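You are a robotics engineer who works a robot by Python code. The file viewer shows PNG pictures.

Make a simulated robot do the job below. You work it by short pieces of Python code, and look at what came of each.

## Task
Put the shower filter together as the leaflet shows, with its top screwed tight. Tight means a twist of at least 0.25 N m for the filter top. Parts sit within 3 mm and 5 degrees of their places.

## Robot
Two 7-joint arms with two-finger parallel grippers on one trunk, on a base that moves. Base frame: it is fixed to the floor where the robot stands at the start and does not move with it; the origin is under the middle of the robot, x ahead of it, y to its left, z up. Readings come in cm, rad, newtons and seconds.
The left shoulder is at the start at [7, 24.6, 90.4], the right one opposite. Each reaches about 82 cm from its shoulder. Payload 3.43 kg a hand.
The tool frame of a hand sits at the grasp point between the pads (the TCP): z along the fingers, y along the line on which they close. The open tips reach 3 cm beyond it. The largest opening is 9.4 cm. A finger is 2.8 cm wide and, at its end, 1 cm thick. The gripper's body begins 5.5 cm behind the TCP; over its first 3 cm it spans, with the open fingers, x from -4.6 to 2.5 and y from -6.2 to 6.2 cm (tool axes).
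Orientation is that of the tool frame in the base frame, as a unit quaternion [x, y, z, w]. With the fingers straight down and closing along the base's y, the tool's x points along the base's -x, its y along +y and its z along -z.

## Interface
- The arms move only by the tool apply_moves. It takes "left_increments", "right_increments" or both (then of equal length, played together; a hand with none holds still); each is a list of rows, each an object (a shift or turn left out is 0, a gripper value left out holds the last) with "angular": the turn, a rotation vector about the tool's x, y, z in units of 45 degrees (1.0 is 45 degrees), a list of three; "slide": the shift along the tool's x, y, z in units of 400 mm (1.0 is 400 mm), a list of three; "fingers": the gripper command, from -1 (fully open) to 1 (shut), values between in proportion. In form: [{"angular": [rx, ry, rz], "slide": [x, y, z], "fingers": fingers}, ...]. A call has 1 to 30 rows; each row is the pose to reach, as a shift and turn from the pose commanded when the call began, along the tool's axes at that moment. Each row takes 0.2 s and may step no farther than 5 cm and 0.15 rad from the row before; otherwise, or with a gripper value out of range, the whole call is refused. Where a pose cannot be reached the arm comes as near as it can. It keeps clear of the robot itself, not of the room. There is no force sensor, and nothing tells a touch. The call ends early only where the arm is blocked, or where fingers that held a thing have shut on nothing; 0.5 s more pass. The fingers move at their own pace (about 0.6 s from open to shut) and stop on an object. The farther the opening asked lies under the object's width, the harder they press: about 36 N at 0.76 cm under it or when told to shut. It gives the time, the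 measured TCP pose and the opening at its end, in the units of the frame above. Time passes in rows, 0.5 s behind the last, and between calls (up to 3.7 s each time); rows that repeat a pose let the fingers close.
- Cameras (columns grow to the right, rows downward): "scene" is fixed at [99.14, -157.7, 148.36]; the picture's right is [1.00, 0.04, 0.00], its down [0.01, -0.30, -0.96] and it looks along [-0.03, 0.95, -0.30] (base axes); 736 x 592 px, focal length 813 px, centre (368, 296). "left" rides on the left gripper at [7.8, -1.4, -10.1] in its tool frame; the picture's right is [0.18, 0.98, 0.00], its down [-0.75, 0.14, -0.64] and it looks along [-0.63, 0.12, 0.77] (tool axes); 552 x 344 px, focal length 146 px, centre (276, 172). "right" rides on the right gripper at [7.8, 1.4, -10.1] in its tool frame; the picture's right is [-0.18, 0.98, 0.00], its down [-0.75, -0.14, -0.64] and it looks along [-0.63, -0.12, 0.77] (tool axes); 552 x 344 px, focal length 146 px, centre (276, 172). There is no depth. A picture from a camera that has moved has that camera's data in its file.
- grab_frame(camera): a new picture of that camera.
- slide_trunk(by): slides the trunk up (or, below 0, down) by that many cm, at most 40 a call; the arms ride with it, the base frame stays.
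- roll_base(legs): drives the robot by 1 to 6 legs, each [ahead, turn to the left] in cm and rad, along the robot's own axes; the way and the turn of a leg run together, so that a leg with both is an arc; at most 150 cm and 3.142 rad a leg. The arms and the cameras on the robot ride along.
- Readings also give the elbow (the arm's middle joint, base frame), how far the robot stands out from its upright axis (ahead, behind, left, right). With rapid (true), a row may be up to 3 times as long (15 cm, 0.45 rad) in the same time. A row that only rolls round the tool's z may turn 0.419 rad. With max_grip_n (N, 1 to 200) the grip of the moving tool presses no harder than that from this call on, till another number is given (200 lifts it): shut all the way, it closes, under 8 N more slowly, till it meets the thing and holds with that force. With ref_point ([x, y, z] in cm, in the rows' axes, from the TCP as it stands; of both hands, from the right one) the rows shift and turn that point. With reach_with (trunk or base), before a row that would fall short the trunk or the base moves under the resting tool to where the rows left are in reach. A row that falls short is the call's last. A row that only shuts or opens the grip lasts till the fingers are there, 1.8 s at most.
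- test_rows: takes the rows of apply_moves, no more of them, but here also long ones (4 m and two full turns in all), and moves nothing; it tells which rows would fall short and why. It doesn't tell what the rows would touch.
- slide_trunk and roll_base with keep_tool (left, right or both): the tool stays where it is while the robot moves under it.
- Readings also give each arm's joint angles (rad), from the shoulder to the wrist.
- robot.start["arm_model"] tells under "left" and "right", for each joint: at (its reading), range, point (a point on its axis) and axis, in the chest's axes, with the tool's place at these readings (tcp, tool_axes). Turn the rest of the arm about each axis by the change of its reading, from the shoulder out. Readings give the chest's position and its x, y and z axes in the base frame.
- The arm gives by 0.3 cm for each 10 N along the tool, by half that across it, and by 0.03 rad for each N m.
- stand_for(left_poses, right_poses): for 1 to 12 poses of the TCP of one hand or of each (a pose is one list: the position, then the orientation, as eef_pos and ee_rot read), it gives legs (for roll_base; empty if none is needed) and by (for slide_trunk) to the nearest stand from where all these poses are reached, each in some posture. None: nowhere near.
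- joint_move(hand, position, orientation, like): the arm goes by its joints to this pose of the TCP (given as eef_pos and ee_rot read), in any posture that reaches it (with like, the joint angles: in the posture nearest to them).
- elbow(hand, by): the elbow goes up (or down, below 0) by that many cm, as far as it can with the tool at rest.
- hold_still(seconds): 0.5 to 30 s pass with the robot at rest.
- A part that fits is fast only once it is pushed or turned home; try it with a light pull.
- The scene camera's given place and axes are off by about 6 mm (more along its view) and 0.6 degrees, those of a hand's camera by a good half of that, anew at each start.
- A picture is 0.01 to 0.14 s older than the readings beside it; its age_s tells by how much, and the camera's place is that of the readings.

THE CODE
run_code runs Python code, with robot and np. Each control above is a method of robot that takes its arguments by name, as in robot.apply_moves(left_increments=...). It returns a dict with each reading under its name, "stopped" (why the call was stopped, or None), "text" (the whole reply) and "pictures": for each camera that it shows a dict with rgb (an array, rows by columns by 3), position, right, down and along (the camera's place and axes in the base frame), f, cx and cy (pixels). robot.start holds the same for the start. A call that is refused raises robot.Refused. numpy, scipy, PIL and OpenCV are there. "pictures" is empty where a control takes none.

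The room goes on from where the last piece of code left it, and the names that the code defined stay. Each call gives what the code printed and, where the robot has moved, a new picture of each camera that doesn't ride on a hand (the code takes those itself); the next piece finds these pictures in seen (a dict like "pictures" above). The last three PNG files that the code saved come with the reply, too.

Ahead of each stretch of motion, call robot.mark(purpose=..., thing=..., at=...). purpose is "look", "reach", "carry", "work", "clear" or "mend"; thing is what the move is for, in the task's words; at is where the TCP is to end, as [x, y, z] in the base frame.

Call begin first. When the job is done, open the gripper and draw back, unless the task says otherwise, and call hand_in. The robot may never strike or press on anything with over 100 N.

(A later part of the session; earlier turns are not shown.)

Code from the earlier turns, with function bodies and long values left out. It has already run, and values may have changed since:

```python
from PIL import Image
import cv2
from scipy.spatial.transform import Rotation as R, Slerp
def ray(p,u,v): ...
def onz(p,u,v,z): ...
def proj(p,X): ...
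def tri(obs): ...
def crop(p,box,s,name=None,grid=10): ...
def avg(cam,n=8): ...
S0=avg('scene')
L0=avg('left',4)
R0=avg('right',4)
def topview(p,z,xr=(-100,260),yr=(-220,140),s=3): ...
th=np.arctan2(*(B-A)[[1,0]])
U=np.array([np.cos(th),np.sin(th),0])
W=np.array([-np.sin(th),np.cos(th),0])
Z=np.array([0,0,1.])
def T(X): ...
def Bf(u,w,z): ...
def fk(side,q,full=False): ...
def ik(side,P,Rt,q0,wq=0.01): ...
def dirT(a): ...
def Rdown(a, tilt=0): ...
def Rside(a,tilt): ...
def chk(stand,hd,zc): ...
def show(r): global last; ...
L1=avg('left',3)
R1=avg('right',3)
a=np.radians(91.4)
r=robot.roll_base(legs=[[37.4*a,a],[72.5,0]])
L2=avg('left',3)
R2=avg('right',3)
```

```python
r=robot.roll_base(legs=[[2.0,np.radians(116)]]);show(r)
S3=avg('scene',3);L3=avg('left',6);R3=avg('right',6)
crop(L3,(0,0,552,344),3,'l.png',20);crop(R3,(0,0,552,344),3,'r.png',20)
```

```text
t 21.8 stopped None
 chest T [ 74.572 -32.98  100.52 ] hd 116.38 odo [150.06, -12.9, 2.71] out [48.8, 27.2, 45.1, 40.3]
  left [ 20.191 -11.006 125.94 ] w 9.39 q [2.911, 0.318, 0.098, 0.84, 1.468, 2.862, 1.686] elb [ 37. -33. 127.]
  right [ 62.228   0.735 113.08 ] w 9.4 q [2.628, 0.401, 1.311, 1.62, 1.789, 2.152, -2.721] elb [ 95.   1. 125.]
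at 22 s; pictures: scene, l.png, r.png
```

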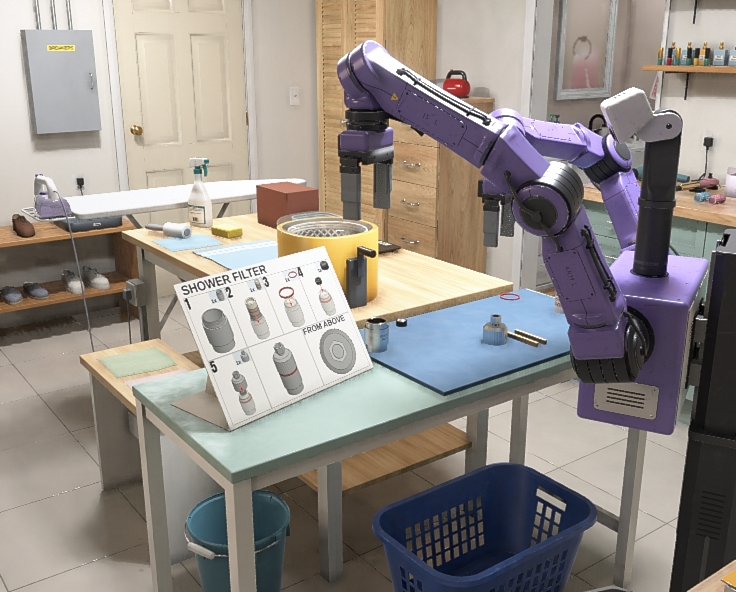

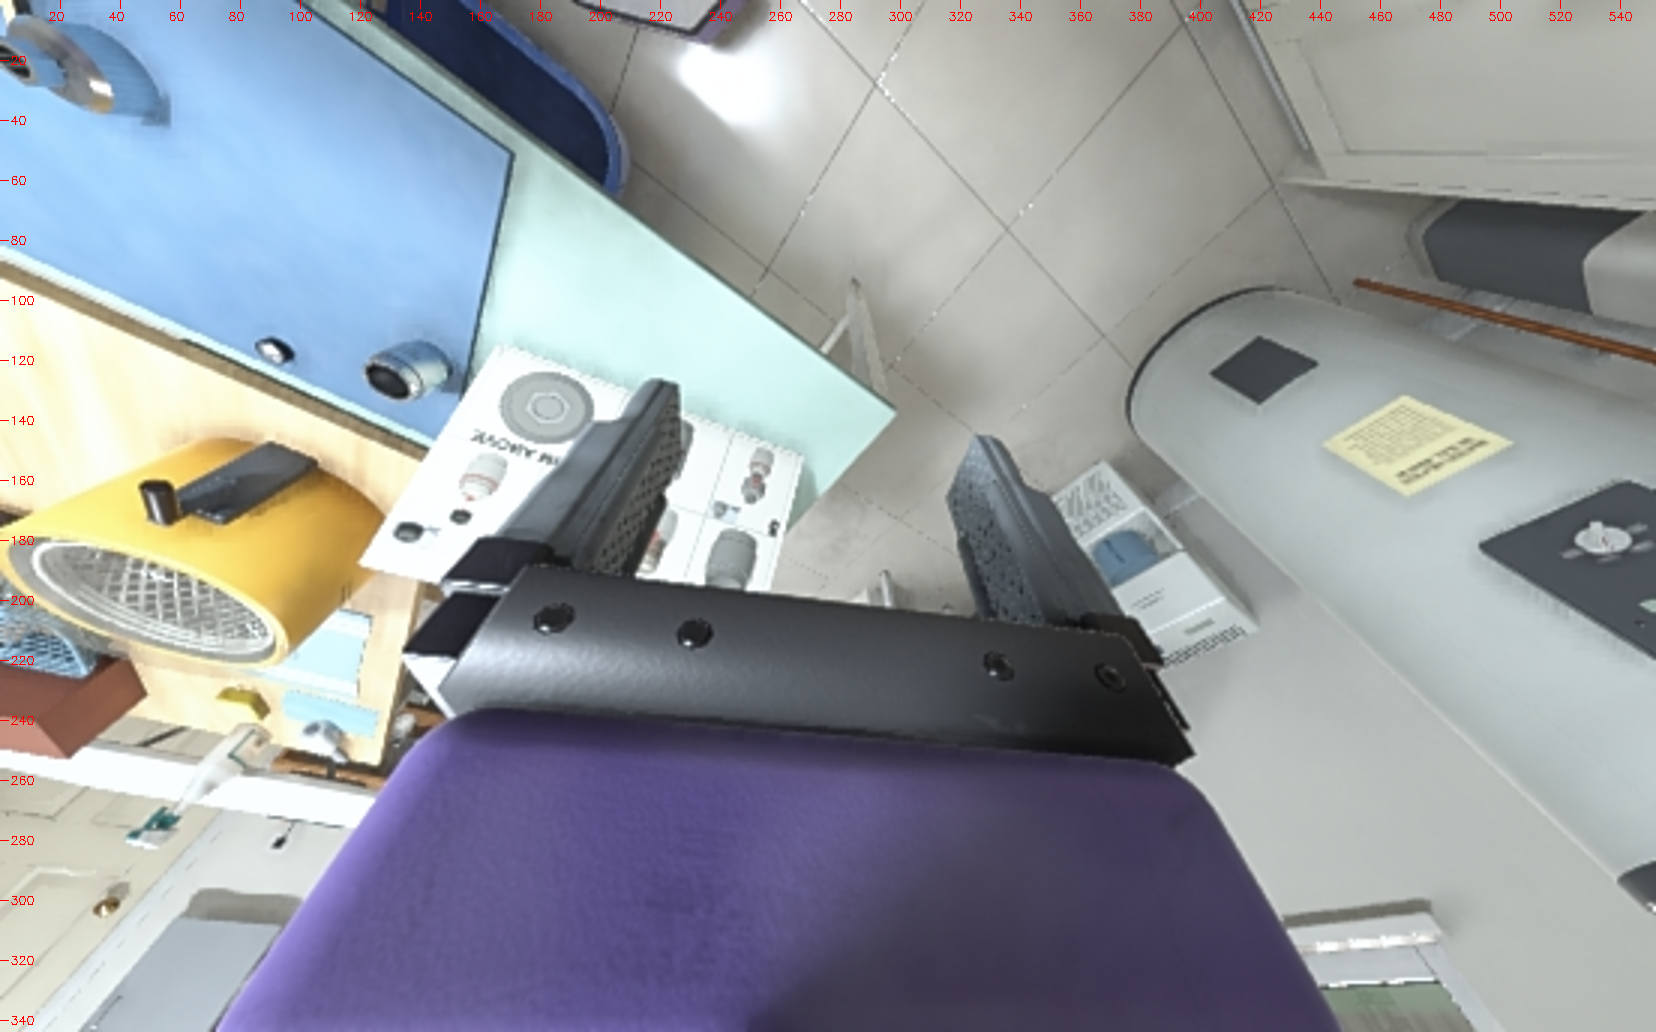

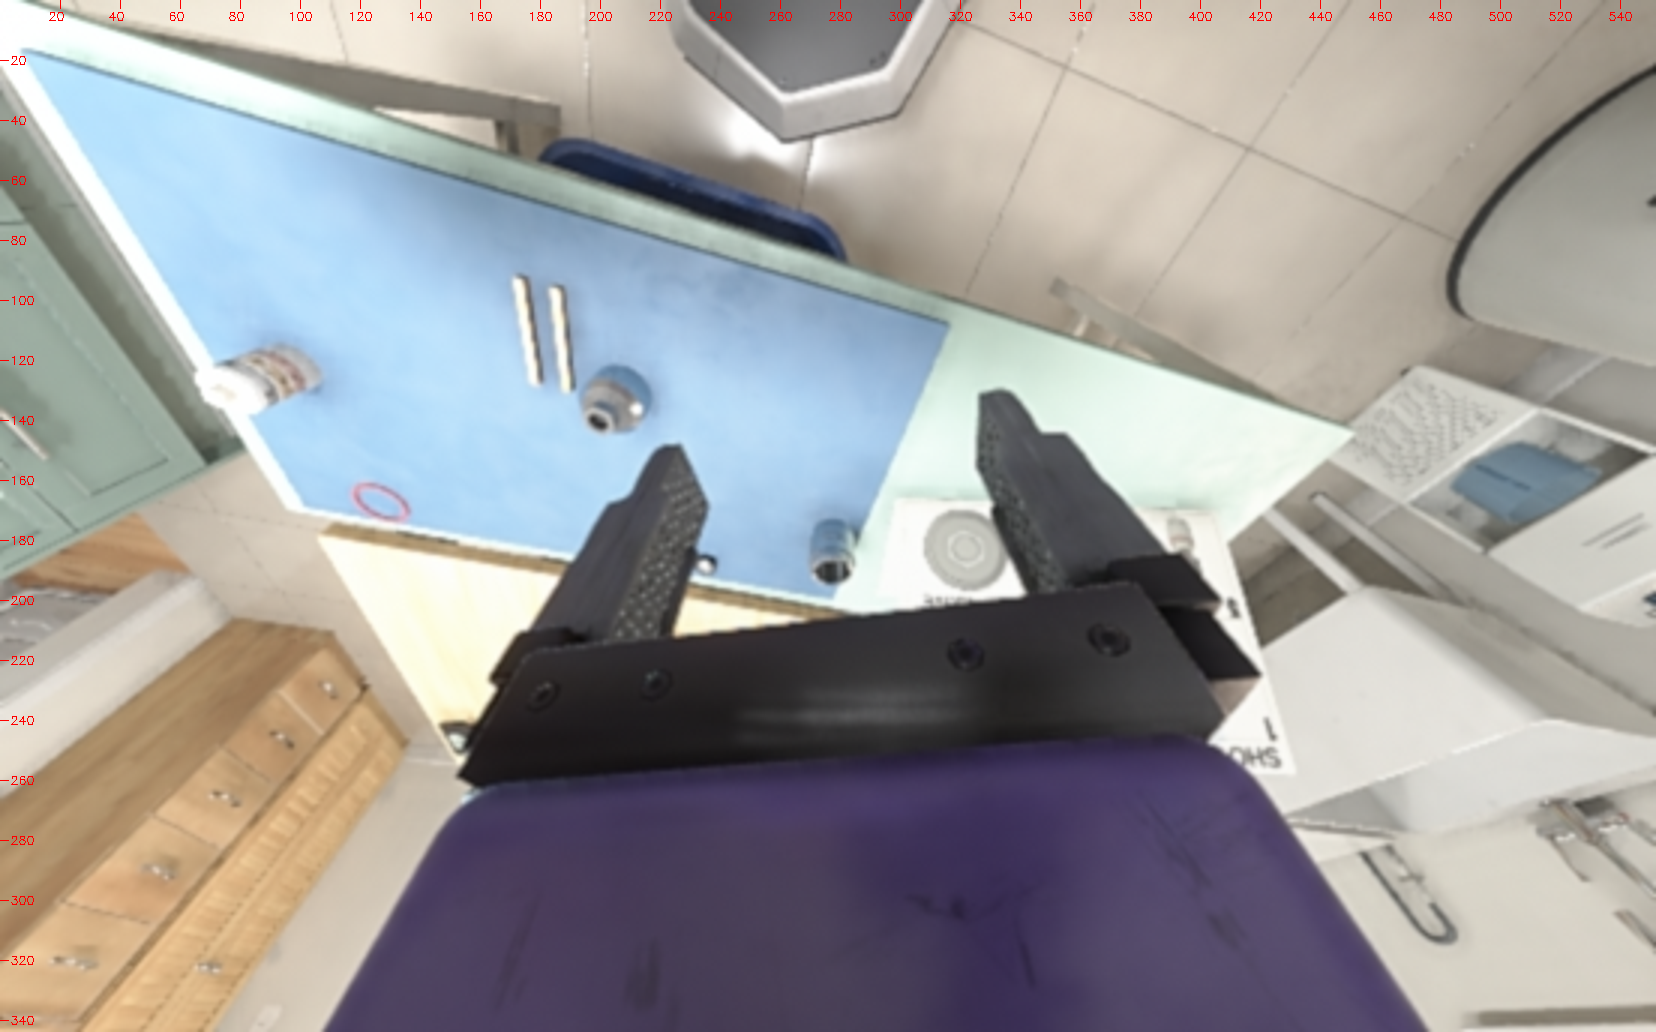

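```python
def pose(r,s): return np.array(r[s+'_eef_pos'],float),R.from_quat(r[s+'_ee_rot']).as_matrix()
CAM={}
for s,ps in (('left',[(L0,robot.start),(L3,last)]),('right',[(R0,robot.start),(R3,last)])):
    for p,rr in ps:
        P,Rt=pose(rr,s);print(s,Rt.T@(p['position']-P),Rt.T@p['right'],Rt.T@p['down'],Rt.T@p['along'])
    CAM[s]=dict(position=Rt.T@(p['position']-P),right=Rt.T@p['right'],down=Rt.T@p['down'],along=Rt.T@p['along'],f=p['f'],cx=276.,cy=172.)
def ov(p,box,s,pts=(),lines=(),name=None,grid=10):
    im=crop(p,box,s,None,grid)
    for uv in pts:
        c=((np.array(uv)-box[:2])*s-0.5).round().astype(int);cv2.circle(im,tuple(int(x) for x in c),2,(255,255,0),-1)
    for i,l in enumerate(lines):
        c=(((np.array(l)-box[:2])*s-0.5)*16).round().astype(np.int32);cv2.polylines(im,[c],False,(0,255,0),1,cv2.LINE_AA,4)
    if name: Image.fromarray(im).save(name)
    return im
def fing(c,w):
    return [proj(c,np.array([[1.4,sg*w/2,-4],[1.4,sg*w/2,3],[-1.4,sg*w/2,3],[-1.4,sg*w/2,-4]])) for sg in (-1,1)]+[proj(c,np.array([[1.4,sg*w/2,3],[1.4,sg*(w/2+1),3],[1.4,sg*(w/2+1),0]])) for sg in (-1,1)]
ov(L3,(170,115,380,215),8,lines=fing(CAM['left'],9.4),name='a.png')
ov(R3,(170,115,380,215),8,lines=fing(CAM['right'],9.4),name='b.png')
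for n,o in dict(matFL=[(L3,170.3,51),(R3,316,108)],tabFL=[(L3,299,137),(R3,452,145)],leafBR=[(L3,167,115),(R3,298.5,166)],bodytop=[(L3,130.5,126),(R3,277.5,190)],cap=[(L3,90.5,116.5),(R3,235.5,188)],hex=[(L3,6,21.5),(R3,199.3,140.3)]).items():
    X,e=tri(o);print(n,T(X),e)
print(T(tri([(L3,120,189),(S0,324,246)])[0]))
```

```text
left [  7.8    -1.53  -10.049] [0.184 0.983 0.001] [-0.756  0.142 -0.639] [-0.628  0.117  0.769]
left [  7.641  -1.405 -10.06 ] [ 0.181  0.984 -0.001] [-0.754  0.138 -0.642] [-0.632  0.117  0.766]
right [  8.      1.38  -10.224] [-0.185  0.983  0.001] [-0.751 -0.141 -0.645] [-0.634 -0.119  0.764]
right [  7.689   1.424 -10.154] [-0.185  0.983  0.   ] [-0.754 -0.142 -0.641] [-0.63  -0.119  0.768]
matFL [49.852  2.245 79.19 ] [array([-0.1,  0.9]), array([ 0.2, -0.9])]
tabFL [-0.319  0.37  78.76 ] [array([-0.8,  1.3]), array([ 1. , -1.8])]
leafBR [46.785 23.611 78.722] [array([-0.2,  0.4]), array([ 0.1, -0.5])]
bodytop [53.267 30.082 86.658] [array([-0.9,  1.1]), array([ 0.3, -1.3])]
cap [68.494 39.525 81.203] [array([-0.5,  0.5]), array([ 0.2, -0.6])]
hex [79.802 17.73  85.845] [array([-0.3,  0.8]), array([ 0.1, -0.7])]
[ 43.699  37.165 104.614]
at 22 s; pictures: a.png, b.png
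```

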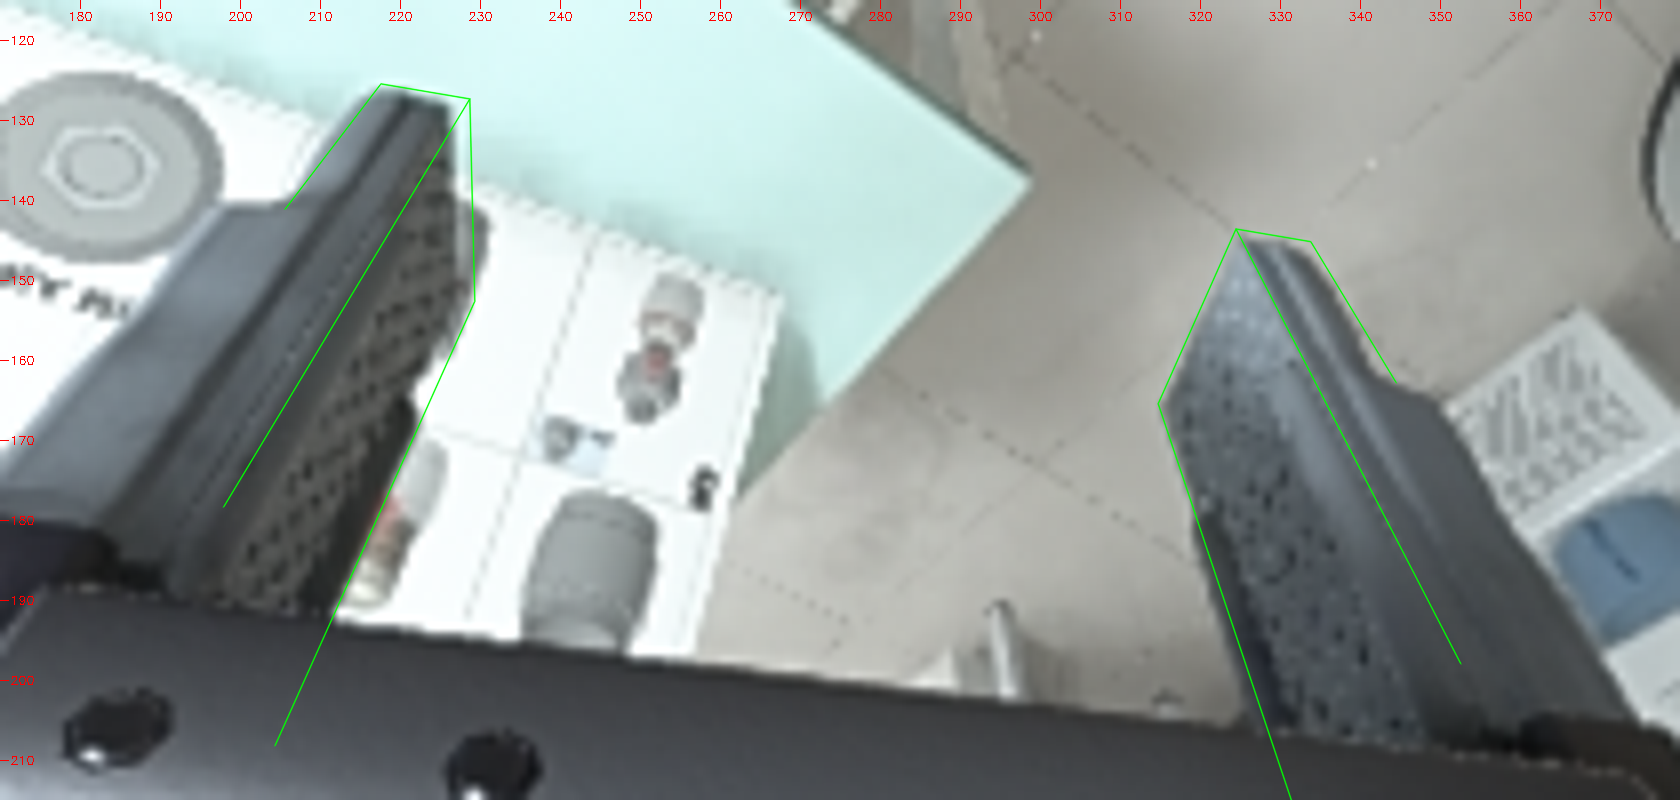

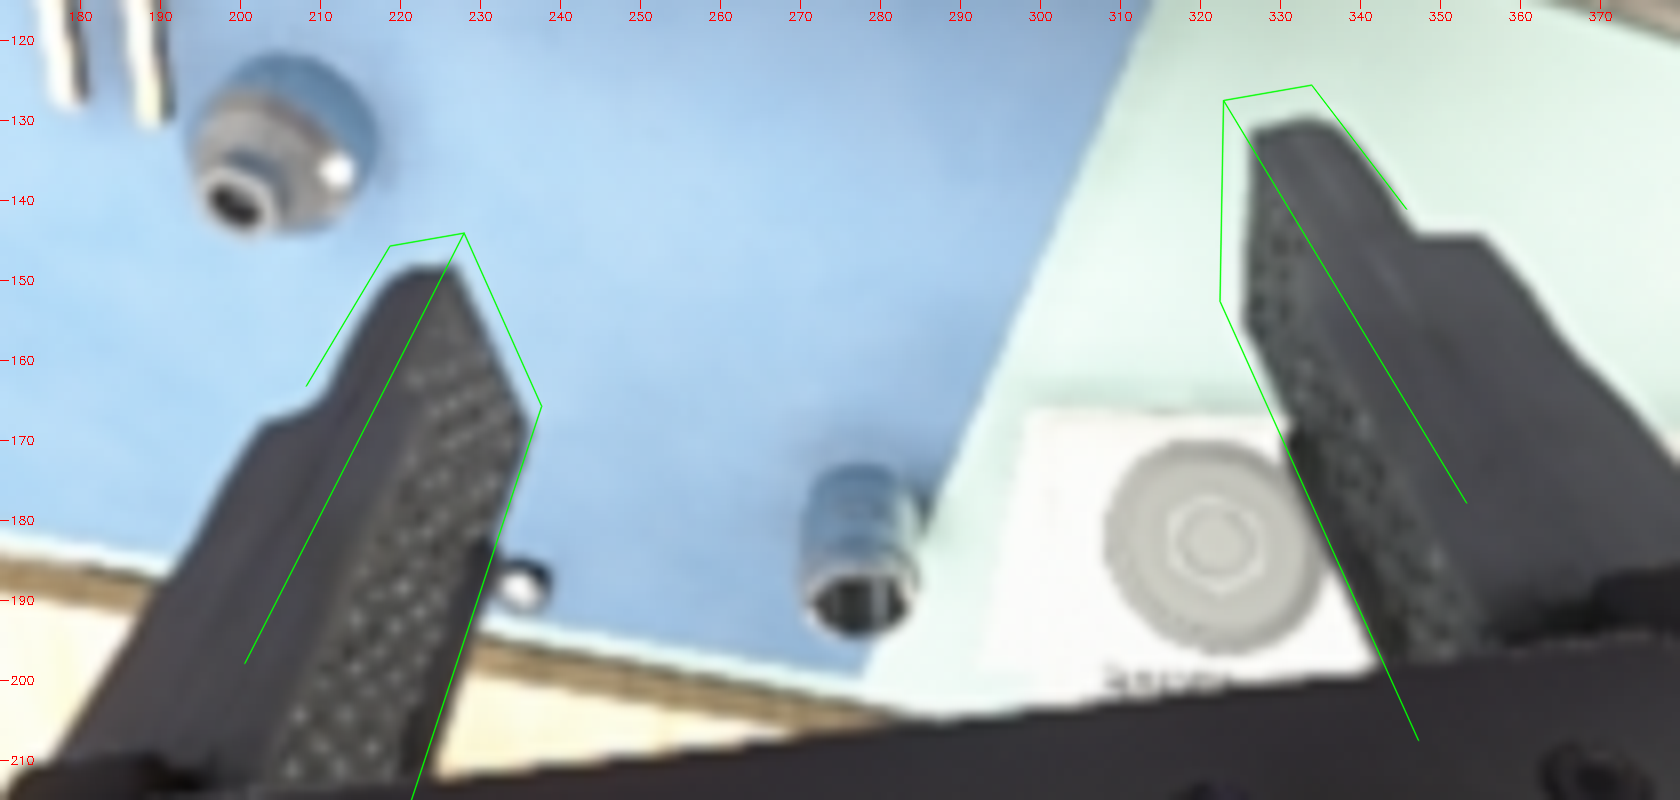

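```python
cmd={s:pose(last,s) for s in ('left','right')}
CH=np.array(last['chest position']);RC=np.array(last['chest axes']).T
hd0=np.degrees(np.arctan2(RC[1,0],RC[0,0])-th)
for s in cmd: cmd[s]=(cmd[s][0],Rdown(hd0))
grip={'left':-1.,'right':-1.}
def gw(w): return float(np.clip(1-2*w/9.4,-1,1))
def dense(side,wps,blend=0.35,n=60):
    # wps: list of (P,R); corner-blended path from the commanded pose
    Ps=np.array([cmd[side][0]]+[w[0] for w in wps]);Rs=R.from_matrix([cmd[side][1]]+[w[1] for w in wps])
    k=len(wps);t=np.linspace(0,k,n*k+1)
    P=np.stack([np.interp(t,np.arange(k+1),Ps[:,i]) for i in range(3)],1)
    for j in range(1,k):
        la,lb=np.linalg.norm(Ps[j]-Ps[j-1]),np.linalg.norm(Ps[j+1]-Ps[j])
        d=blend*min(la,lb)
        if d<1e-3: continue
        ta,tb=j-d/la,j+d/lb;m=(t>=ta)&(t<=tb);s_=np.where(t[m]<j,0.5*(t[m]-ta)/(j-ta),0.5+0.5*(t[m]-j)/(tb-j))[:,None]
        a=Ps[j]+(Ps[j-1]-Ps[j])*d/la;b=Ps[j]+(Ps[j+1]-Ps[j])*d/lb
        P[m]=(1-s_)**2*a+2*s_*(1-s_)*Ps[j]+s_**2*b
    return P,Slerp(np.arange(k+1),Rs)(t)
def cost(path,v,wv):
    P,Rs=path;c=np.maximum(np.linalg.norm(np.diff(P,axis=0),axis=1)/v,(Rs[:-1].inv()*Rs[1:]).magnitude()/wv)
    return np.r_[0,np.cumsum(c+1e-9)]
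def row(side,P,Rm,f=None):
    P0,R0_=cmd[side]
    d=dict(slide=[float(x) for x in R0_.T@(P-P0)/40],angular=[float(x) for x in R.from_matrix(R0_.T@Rm).as_rotvec()/(np.pi/4)])
    if f is not None: d['fingers']=float(f)
    return d
def plan(paths,v=4.0,wv=0.135,fingers={},N=None):
    cs={s:cost(p,v,wv) for s,p in paths.items()};tot=max(c[-1] for c in cs.values())
    def prof(n):
        i=np.arange(n)+1;return np.minimum(1,np.minimum(i/2.5,(n+1-i)/3.0))
    n=1
    while prof(n).sum()<tot: n+=1
    n=max(n,N or 0);fr=np.cumsum(prof(n))/prof(n).sum();out={};end={}
    for s,(P,Rs) in paths.items():
        c=cs[s];x=np.clip(fr*c[-1],0,c[-1]);Pi=np.stack([np.interp(x,c,P[:,i]) for i in range(3)],1);Ri=Slerp(c,Rs)(x).as_matrix()
        out[s+'_increments']=[row(s,Pi[i],Ri[i],fingers.get(s)) for i in range(n)];end[s]=(Pi[-1],Ri[-1])
    return out,end
LOG=[]
def run(pl,**kw):
    out,end=pl;r=robot.apply_moves(**out,**kw);show(r)
    for s in end: cmd[s]=end[s]
    if r['stopped']: print(r['text'])
    for s in cmd:
        P,Rm=pose(r,s);d=P-cmd[s][0];print('  err',s,np.array([d@U,d@W,d[2]]),R.from_matrix(cmd[s][1].T@Rm).as_rotvec())
    LOG.append((dict(cmd),{k:v for k,v in r.items() if k!='pictures'}))
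    return r
Rg=Rside(105,14);Pg=Bf(53.3,30.1,79.3+3.7)-1.2*Rg[:,2];Ppre=Pg-9*Rg[:,2]+1.5*Z
q0=np.array(last['left_joint angles'])
q1,e=ik('left',RC.T@(Ppre-CH),RC.T@Rg,np.array([2.2,0.1,0.7,1.8,0,1.7,1.7]));print(q1,e)
ts=np.linspace(0,1,61);fks=[fk('left',q0+(q1-q0)*t,True) for t in ts]
PL=np.array([CH+RC@f[0] for f in fks]);RL=R.from_matrix([RC@f[1] for f in fks])
for i in range(0,61,6): print(T(PL[i]),np.array([U,W,Z])@RL[i].as_matrix()[:,2],T(CH+RC@fks[i][2][3]))
print(cost((PL,RL),4,0.135)[-1])
print(T(tri([(L2,339,79),(R3,68,128)])[0]),T(tri([(L2,339,79),(R3,68,128),(S0,564.3,284.3)])[0]))
```

```text
[2.034 0.025 0.916 1.831 0.005 1.439 1.806] 2.1504251123271587e-06
[ 20.215 -10.984 125.869] [ 0.001 -0.    -1.   ] [ 37.471 -33.328 126.722]
[ 18.6    -8.798 121.603] [-0.179 -0.241 -0.954] [ 37.373 -30.781 126.126]
[ 17.283  -6.255 118.147] [-0.382 -0.41  -0.828] [ 37.311 -28.292 125.293]
[ 16.559  -2.897 115.19 ] [-0.592 -0.476 -0.651] [ 37.294 -25.885 124.235]
[ 16.84    1.444 112.29 ] [-0.782 -0.422 -0.46 ] [ 37.331 -23.582 122.963]
[ 18.59    6.58  109.016] [-0.922 -0.255 -0.291] [ 37.428 -21.404 121.495]
[ 22.213  11.982 105.096] [-0.985 -0.002 -0.174] [ 37.591 -19.369 119.846]
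[ 27.946  16.876 100.522] [-0.948  0.293 -0.122] [ 37.826 -17.495 118.038]
[35.756 20.401 95.586] [-0.805  0.578 -0.131] [ 38.136 -15.795 116.092]
[45.285 21.79  90.838] [-0.564  0.805 -0.181] [ 38.524 -14.28  114.03 ]
[55.863 20.538 86.963] [-0.251  0.937 -0.242] [ 38.992 -12.959 111.874]
26.359187544464252
[111.002  22.632  87.599] [111.291  22.679  87.02 ]
at 22 s; pictures: none, as the robot has not moved
```

```python
GP=np.array([[x,y,z] for x in(-1.4,1.4) for y in(-5.7,5.7) for z in(3,)]+[[x,y,0] for x in(-1.4,1.4) for y in(-6.5,6.5)]+[[x,y,z] for x in(-4.6,2.5) for y in(-6.4,6.4) for z in(-5.5,-9)]+[[9.5,0,-10.5]])
la,lb,lc=Bf(7,14.5,78.7),Bf(46.8,23.6,78.7),Bf(43.7,37.2,104.6)
LEAF=np.array([lb+(la-lb)*i+(lc-lb)*j for i in np.linspace(0,1,41) for j in np.linspace(0,1,31)])
from scipy.spatial import cKDTree
LT=cKDTree(LEAF)
def clr(P,Rm): return LT.query(P+GP@Rm.T)[0].min()
qs=[q0+(q1-q0)*np.r_[[t**2]*4,[min(1,t*1.2)]*3] for t in ts]
fks=[fk('left',q,True) for q in qs]
PL=np.array([CH+RC@f[0] for f in fks]);RL=R.from_matrix([RC@f[1] for f in fks])
PL+=np.outer(1-ts,cmd['left'][0]-PL[0])
for i in range(0,61,5): print(T(PL[i]),round(clr(PL[i],RL[i].as_matrix()),1))
Rcart=Rdown(25)
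pr=dense('right',[(Bf(88,20,108),Rdown(70)),(Bf(111.1,22.7,97),Rcart)],blend=0.9)
pl=plan({'left':(PL,RL),'right':pr},v=4.6,wv=0.145,fingers={'left':gw(8.4),'right':gw(7.0)})
print(len(pl[0]['left_increments']))
t_=robot.test_rows(**pl[0]);print(t_['text'],t_.keys())
```

```text
[ 20.191 -11.006 125.94 ] 43.1
[ 16.265 -12.985 126.201] 43.8
[ 12.962 -14.208 126.976] 43.8
[ 10.377 -14.205 128.141] 42.9
[  8.618 -12.525 129.401] 41.4
[  7.868  -8.835 130.268] 38.6
[  8.442  -3.058 130.071] 34.9
[ 10.806   4.474 128.053] 28.7
[ 15.544  12.875 123.578] 20.1
[ 23.216  20.665 116.429] 11.5
[ 34.112  25.904 107.153] 3.8
[44.275 25.182 96.213] 3.2
[55.863 20.538 86.963] 5.8
32
Traceback (most recent call last):
  File "code16", line 16, in <module>
    t_=robot.test_rows(**pl[0]);print(t_['text'],t_.keys())
Refused: the rows must be a list of 1 to 30 entries
at 22 s; pictures: none, as the robot has not moved
```

```python
def sim(side,path,q,step=4):
    P,Rs=path
    for i in range(len(P)):
        q,e=ik(side,RC.T@(P[i]-CH),RC.T@Rs[i].as_matrix(),q)
        if i%step==0 or i==len(P)-1: print(T(P[i]).round(0),q.round(2),round(e,2),'clr',round(clr(P[i],Rs[i].as_matrix()),1),T(CH+RC@fk(side,q,True)[2][3]).round(0))
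    return q
tr=1-(1-ts)**1.25
RL=R.from_matrix([RC@fk('left',q0+(q1-q0)*t)[1] for t in tr])
Pa=cmd['left'][0];Pm=Bf(36,-2,112)
PL=np.outer((1-ts)**2,Pa)+np.outer(2*ts*(1-ts),Pm)+np.outer(ts**2,Ppre)
sim('left',(PL,RL),q0,5)
pl=plan({'left':(PL,RL),'right':pr},v=4.6,wv=0.14,fingers={'left':gw(8.4),'right':gw(7.0)})
print(len(pl[0]['left_increments']))
t_=robot.test_rows(**pl[0]);print(t_['text'],t_.keys())
```

```text
[ 20. -11. 126.] [2.91 0.31 0.08 0.83 1.48 2.86 1.68] 0.0 clr 43.1 [ 38. -33. 127.]
[ 23.  -9. 124.] [2.92 0.18 0.1  1.01 1.41 2.76 1.67] 0.0 clr 41.0 [ 41. -32. 128.]
[ 26.  -8. 121.] [2.92 0.09 0.19 1.2  1.34 2.64 1.7 ] 0.0 clr 38.2 [ 43. -30. 128.]
[ 28.  -6. 118.] [2.93 0.02 0.3  1.39 1.27 2.51 1.75] 0.0 clr 35.2 [ 46. -30. 128.]
[ 31.  -3. 115.] [ 2.92 -0.03  0.42  1.56  1.2   2.38  1.79] 0.0 clr 31.3 [ 47. -29. 128.]
[ 34.  -1. 112.] [ 2.91 -0.06  0.54  1.72  1.13  2.26  1.83] 0.0 clr 28.1 [ 48. -28. 128.]
[ 37.   1. 109.] [ 2.87 -0.08  0.64  1.85  1.05  2.13  1.87] 0.0 clr 25.6 [ 49. -27. 128.]
[ 40.   4. 106.] [ 2.83 -0.1   0.73  1.95  0.95  1.99  1.91] 0.0 clr 22.5 [ 49. -26. 127.]
[ 43.   7. 102.] [ 2.76 -0.11  0.78  2.03  0.84  1.84  1.96] 0.0 clr 18.8 [ 48. -24. 126.]
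[46. 10. 99.] [ 2.68 -0.12  0.79  2.06  0.69  1.69  2.01] 0.0 clr 15.3 [ 48. -22. 125.]
[49. 13. 95.] [ 2.58 -0.14  0.78  2.05  0.53  1.53  2.07] 0.0 clr 12.7 [ 47. -20. 123.]
[53. 17. 91.] [ 2.45 -0.16  0.74  1.98  0.36  1.37  2.13] 0.0 clr 10.5 [ 47. -17. 121.]
[56. 21. 87.] [ 2.29 -0.22  0.71  1.83  0.23  1.25  2.18] 0.0 clr 5.8 [ 47. -14. 117.]
28
left hand would fall short: row 26, 27, 28 (row 26: joint 6, 7 at its end (1 is at the shoulder); short by 1.8 cm and 2.793 rad; another posture of the arm reaches the last pose; with reach_with the robot looks for a place from which the rows are in reach)
right hand would fall short: row 20, 21, 22, 23, 24, 25, 26, 27, 28 (row 20: joint 1, 6 at its end (1 is at the shoulder); short by 1.1 cm and 0.035 rad; another posture of the arm reaches the last pose; with reach_with the robot looks for a place from which the rows are in reach) dict_keys(['stopped', 'text', 'left hand would fall short', 'right hand would fall short', 'pictures'])
at 22 s; pictures: scene
```

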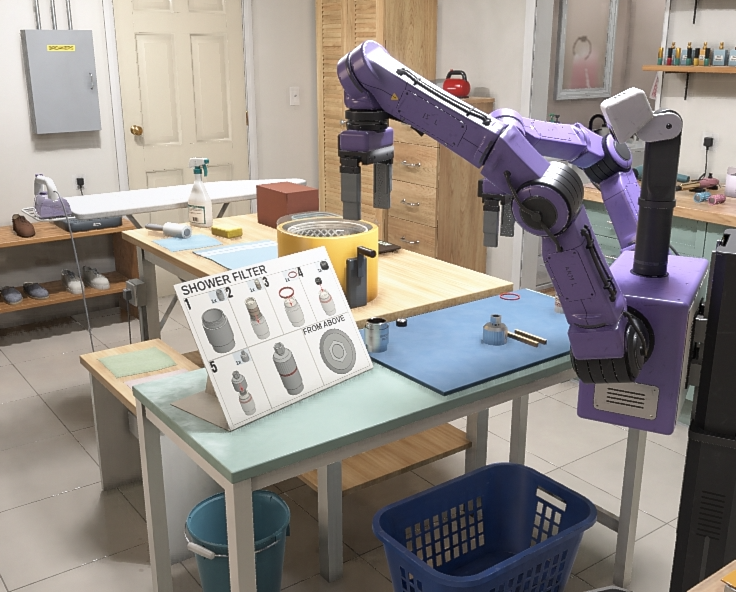

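```python
def tst(pl):
    t_=robot.test_rows(**pl[0]);print({k:len(v) for k,v in pl[0].items()},t_['text'])
for mid,end in [((85,22,102),(111.1,22.7,96)),((85,28,102),(111.1,22.7,96)),((80,25,100),(111.1,22.7,94))]:
  for az in (25,0,45):
    pr=dense('right',[(Bf(*mid),Rdown(75)),(Bf(*end),Rdown(az))],blend=0.9);print(mid,end,az);tst(plan({'right':pr},v=4.6,wv=0.14))
tst(plan({'left':(PL,RL)},v=4.6,wv=0.14))
tst(plan({'left':dense('left',[(Ppre,Rg)])},v=4.6,wv=0.14))
print(robot.stand_for(left_poses=[list(p)+list(R.from_matrix(m).as_quat()) for p,m in [(Ppre,Rg),(Pg,Rg),(Bf(63,21,83.3),Rside(90,14))]],right_poses=[list(Bf(*p))+list(R.from_matrix(Rdown(a)).as_quat()) for p,a in [((111.1,22.7,96),25),((109,40,82.4),40),((68.5,39.5,82.5),90),((63,22,99),100),((80,18,83),80)]])['text'])
```

```text
(85, 22, 102) (111.1, 22.7, 96) 25
{'right_increments': 16} every row is in reach
(85, 22, 102) (111.1, 22.7, 96) 0
{'right_increments': 19} every row is in reach
(85, 22, 102) (111.1, 22.7, 96) 45
{'right_increments': 15} right hand would fall short: row 12, 13, 14, 15 (row 12: joint 1, 7 at its end (1 is at the shoulder); short by 4.2 cm and 0.087 rad; another posture of the arm reaches the last pose; with reach_with the robot looks for a place from which the rows are in reach)
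(85, 28, 102) (111.1, 22.7, 96) 25
{'right_increments': 16} every row is in reach
(85, 28, 102) (111.1, 22.7, 96) 0
{'right_increments': 19} every row is in reach
(85, 28, 102) (111.1, 22.7, 96) 45
{'right_increments': 15} right hand would fall short: row 12, 13, 14, 15 (row 12: joint 1, 7 at its end (1 is at the shoulder); short by 1.7 cm and 0.035 rad; another posture of the arm reaches the last pose; with reach_with the robot looks for a place from which the rows are in reach)
(80, 25, 100) (111.1, 22.7, 94) 25
{'right_increments': 15} every row is in reach
(80, 25, 100) (111.1, 22.7, 94) 0
{'right_increments': 18} every row is in reach
(80, 25, 100) (111.1, 22.7, 94) 45
{'right_increments': 15} every row is in reach
{'left_increments': 28} left hand would fall short: row 14, 15, 16, 17, 18, 19, 20, 21, 22, 23, 24, 25, 26, 27, 28 (row 14: the arm would meet the other arm; short by 0.5 cm and 0.035 rad; another posture of the arm reaches the last pose; with reach_with the robot looks for a place from which the rows are in reach)
{'left_increments': 24} left hand would fall short: row 6, 7, 8, 9, 10, 11, 12, 13, 14, 15, 16, 17, 18, 19, 20, 21, 22, 23, 24 (row 6: joint 1, 5 at its end (1 is at the shoulder); short by 1.3 cm and 0.07 rad; another posture of the arm reaches the last pose; with reach_with the robot looks for a place from which the rows are in reach)
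legs: [[0.0, -1.571], [7.5, 0.0], [0.0, 1.833]]
by: 0.0
at 22 s; pictures: scene
```

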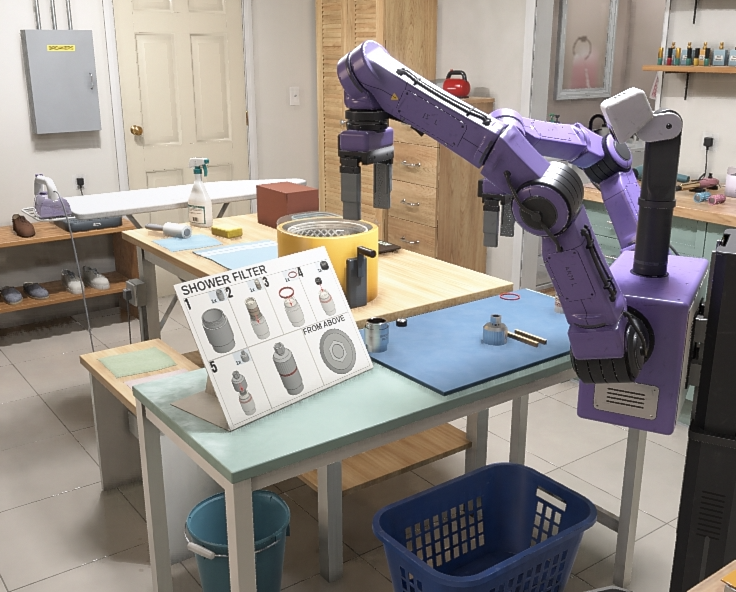

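```python
Rcart=Rdown(20)
pr=dense('right',[(Bf(85,24,102),Rdown(72)),(Bf(111.1,22.7,95.5),Rcart)],blend=0.9)
pl=plan({'left':(PL,RL),'right':pr},v=4.6,wv=0.14,fingers={'left':gw(8.4),'right':gw(7.0)});tst(pl)
def tl(side,wps): print(robot.test_rows(**{side+'_increments':[row(side,*w) for w in wps]})['text'])
seq=[((85,24,102),72),((111.1,22.7,95.5),20),((111.1,22.7,87),20),((109,22.7,96),25),((63,22,99),100),((63,22,89),100),((63,22,97),100),((109,40,90),40),((109,40,82.4),40),((105,38,92),45),((63,22,95),100),((68.5,39.5,90),85),((68.5,39.5,82.5),85)]
tl('right',[(Bf(*p),Rdown(a)) for p,a in seq])
```

```text
{'left_increments': 28, 'right_increments': 28} left hand would fall short: row 26, 27, 28 (row 26: joint 6, 7 at its end (1 is at the shoulder); short by 1.8 cm and 2.793 rad; another posture of the arm reaches the last pose; with reach_with the robot looks for a place from which the rows are in reach)
every row is in reach
at 22 s; pictures: scene
```

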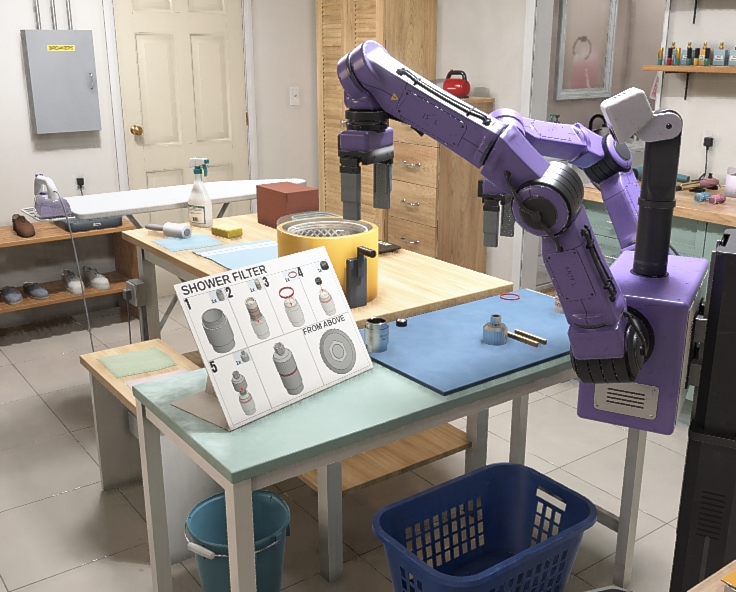

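```python
def unwrap(pl):
    for k,rows in pl[0].items():
        prev=np.zeros(3)
        for d in rows:
            a=np.array(d['angular'])*np.pi/4;n=np.linalg.norm(a)
            if n>1e-6:
                a=min([a*(1+2*np.pi*j/n) for j in(-1,0,1)],key=lambda b:np.linalg.norm(b-prev))
            prev=a;d['angular']=[float(x) for x in a/(np.pi/4)]
    return pl
print(np.array([d['angular'] for d in pl[0]['left_increments']])[-7:])
pl=unwrap(pl);tst(pl)
```

```text
[[-2.317  0.373  2.613]
 [-2.383  0.273  2.767]
 [-2.443  0.157  2.918]
 [-2.497  0.023  3.065]
 [ 2.43   0.123 -3.056]
 [ 2.359  0.205 -3.007]
 [ 2.336  0.233 -2.99 ]]
{'left_increments': 28, 'right_increments': 28} every row is in reach
at 22 s; pictures: scene
```

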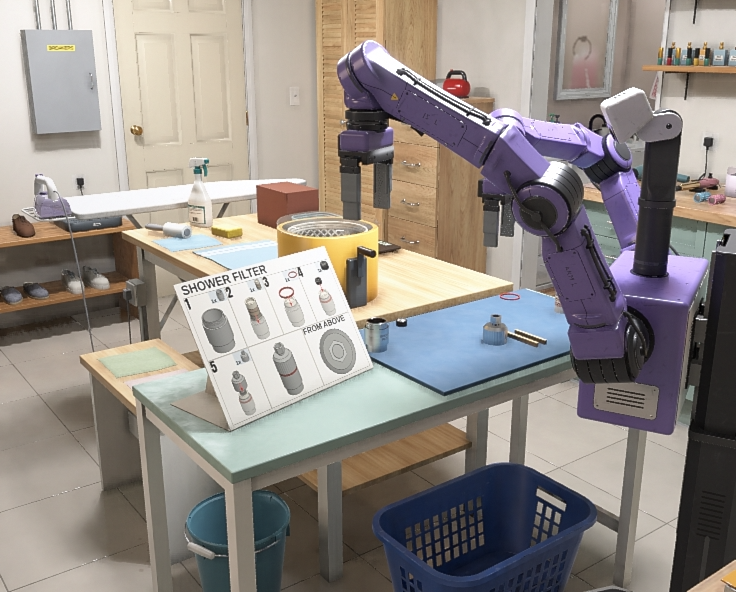

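```python
SH={}
def snap(name,cams=('left','right','scene'),n=6):
    d={c:avg(c,n) for c in cams};d['r']={k:v for k,v in last.items() if k!='pictures'};d['cmd']=dict(cmd);SH[name]=d;return d
SH['3']=dict(left=L3,right=R3,scene=S3,r={k:v for k,v in last.items() if k!='pictures'},cmd=dict(cmd))
robot.mark(purpose='reach',thing='filter body (left hand) and cartridge (right hand)',at=list(Pg))
r=run(pl)
d=snap('4');crop(d['left'],(0,0,552,260),3,'l.png',20);crop(d['right'],(0,0,552,260),3,'r.png',20)
```

```text
t 28.2 stopped None
 chest T [ 74.586 -32.979 100.49 ] hd 116.35 odo [150.06, -12.9, 2.708] out [60.5, 27.2, 31.0, 62.7]
  left [55.77  20.617 86.78 ] w 8.41 q [2.26, -0.188, 0.73, 1.829, 0.204, 1.278, 2.126] elb [ 46. -13. 117.]
  right [110.996  22.496  95.54 ] w 6.99 q [1.908, 1.789, 1.696, 1.761, 0.398, 2.747, -2.681] elb [121.  -6. 100.]
  err left [-0.092  0.076 -0.188] [-0.     0.002  0.002]
  err right [-0.104 -0.204  0.04 ] [-0.004  0.003 -0.002]
at 28 s; pictures: scene, l.png, r.png
```

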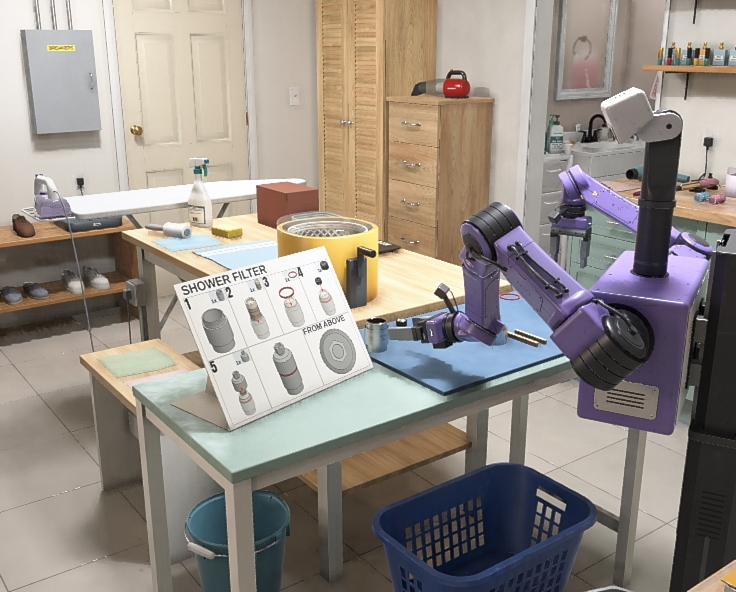

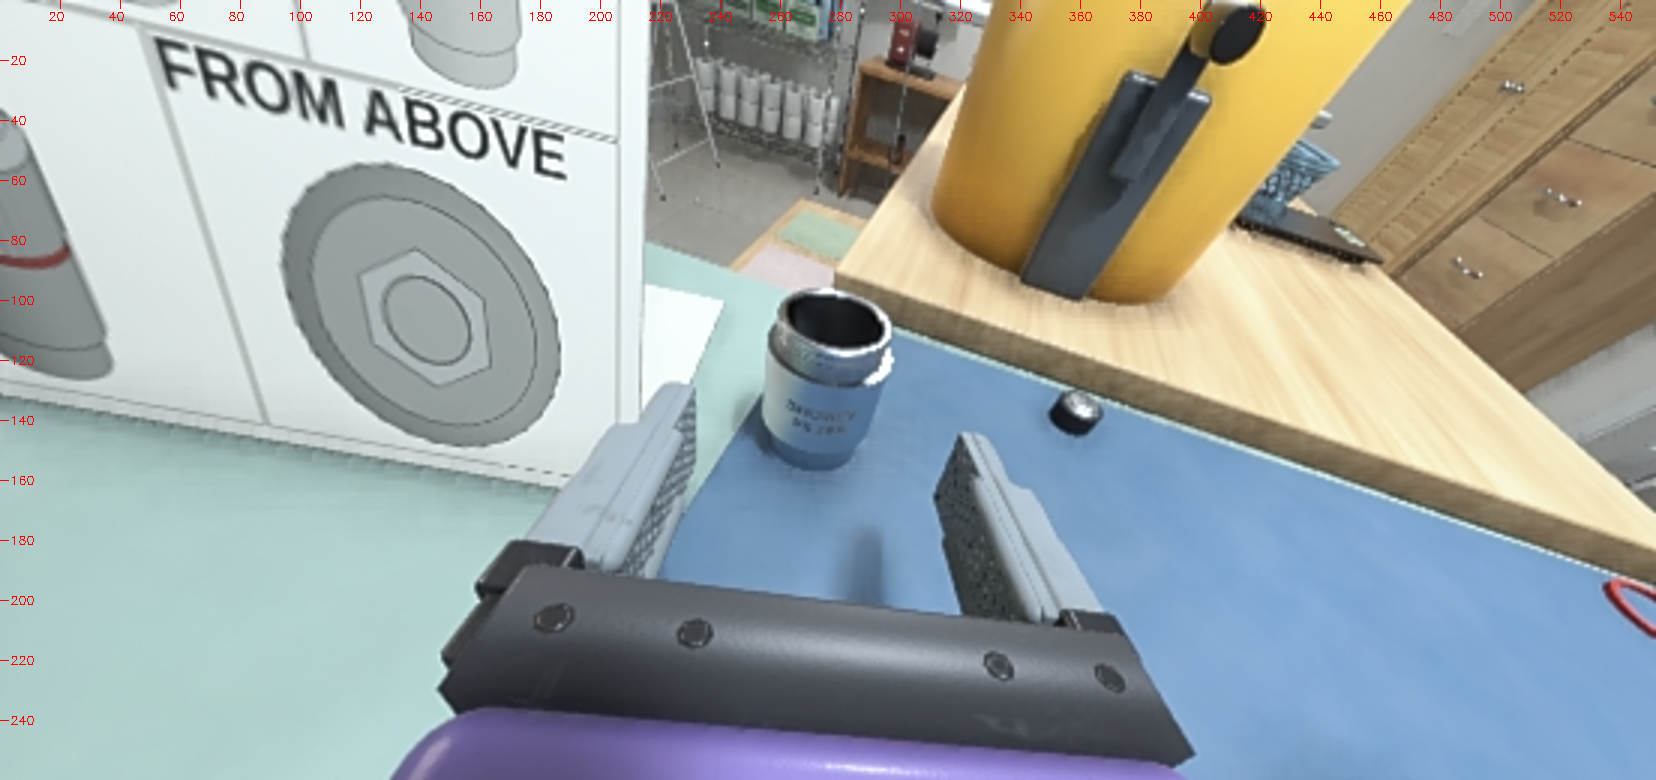

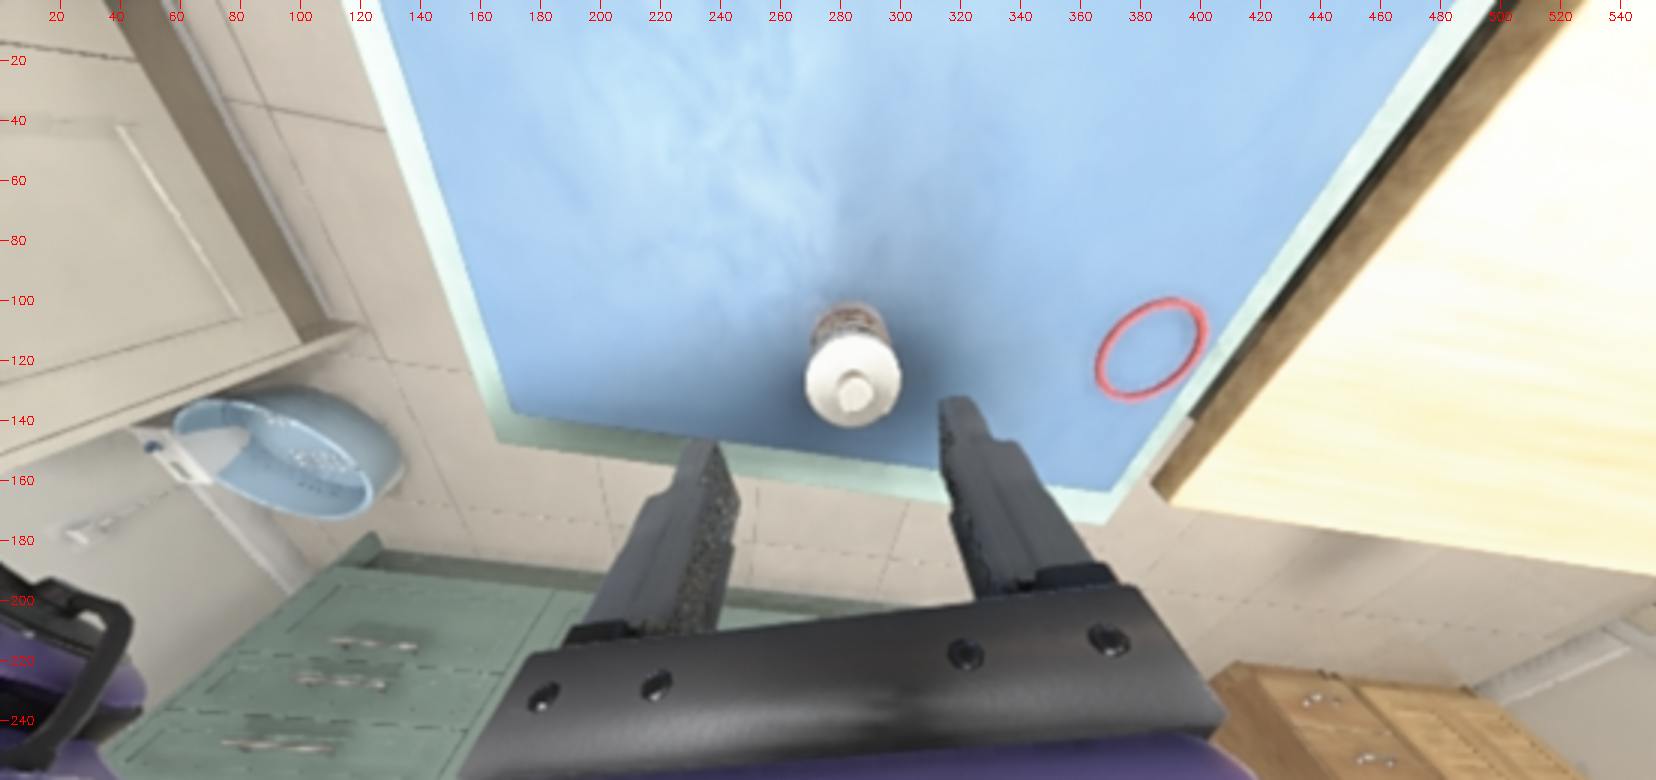

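```python
PIC={'S':S0,'L0':L0,'R0':R0,'L1':L1,'R1':R1,'L2':L2,'R2':R2,'L3':L3,'R3':R3,'L4':SH['4']['left'],'R4':SH['4']['right']}
OBS={
'matFL':[('L3',170.3,51),('R3',316,108),('S',444,392)],
'matFR':[('L2',266.3,88.3),('R2',425,104),('S',644,326),('R4',170.5,137.5),('R3',6,16)],
'matBR':[('L2',375,113.5),('S',526,288),('R4',370,164.5),('R3',101,169)],
'tabFL':[('L3',299,137),('R3',452,145),('S',232,473)],
'tabFR':[('L2',258,96),('R2',408,115.5),('S',660,330),('R4',165.5,147.5)],
'tabBR':[('L2',373,123),('R4',368,175),('R3',95,169.5)],
'tabBL':[('S',133,387),('L0',131.5,40.5),('R0',306.5,115.5)],
'leaffoot':[('S',170,404),('L0',109.3,83.3),('R0',276.7,161)],
'woodR':[('L2',386,116),('S',513,283),('R4',390,168),('R3',105.5,177.5)],
'leafTL':[('S',174,286),('R3',432,257.5)],
'leafTR':[('S',324,246),('L3',120,189)],
'leafBR':[('S',373,367),('L3',167,115),('R3',298.5,166)],
'leafBL':[('S',230,431),('L3',268,152),('R3',405,170.5)],
}
def montage(items,name,h=8,s=13,cols=7):
    tiles=[]
    for n,(k,u,v) in items:
        x0,y0=int(round(u))-h,int(round(v))-h
        im=crop(PIC[k],(x0,y0,x0+2*h,y0+2*h),s,None,0)
        c=(int(round((u-x0)*s)),int(round((v-y0)*s)));cv2.drawMarker(im,c,(255,0,0),cv2.MARKER_CROSS,2*s,1)
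        cv2.putText(im,n+' '+k,(3,14),0,0.5,(255,0,0),1);im[-1]=0;im[:,-1]=0;tiles.append(im)
    while len(tiles)%cols: tiles.append(np.zeros_like(tiles[0]))
    Image.fromarray(np.vstack([np.hstack(tiles[i:i+cols]) for i in range(0,len(tiles),cols)])).save(name)
montage([(n,o) for n in OBS for o in OBS[n]],'a.png')
crop(PIC['L4'],(205,88,375,180),9,'b.png');crop(PIC['R4'],(215,90,345,185),11,'c.png')
```

```text
at 28 s; pictures: a.png, b.png, c.png
```

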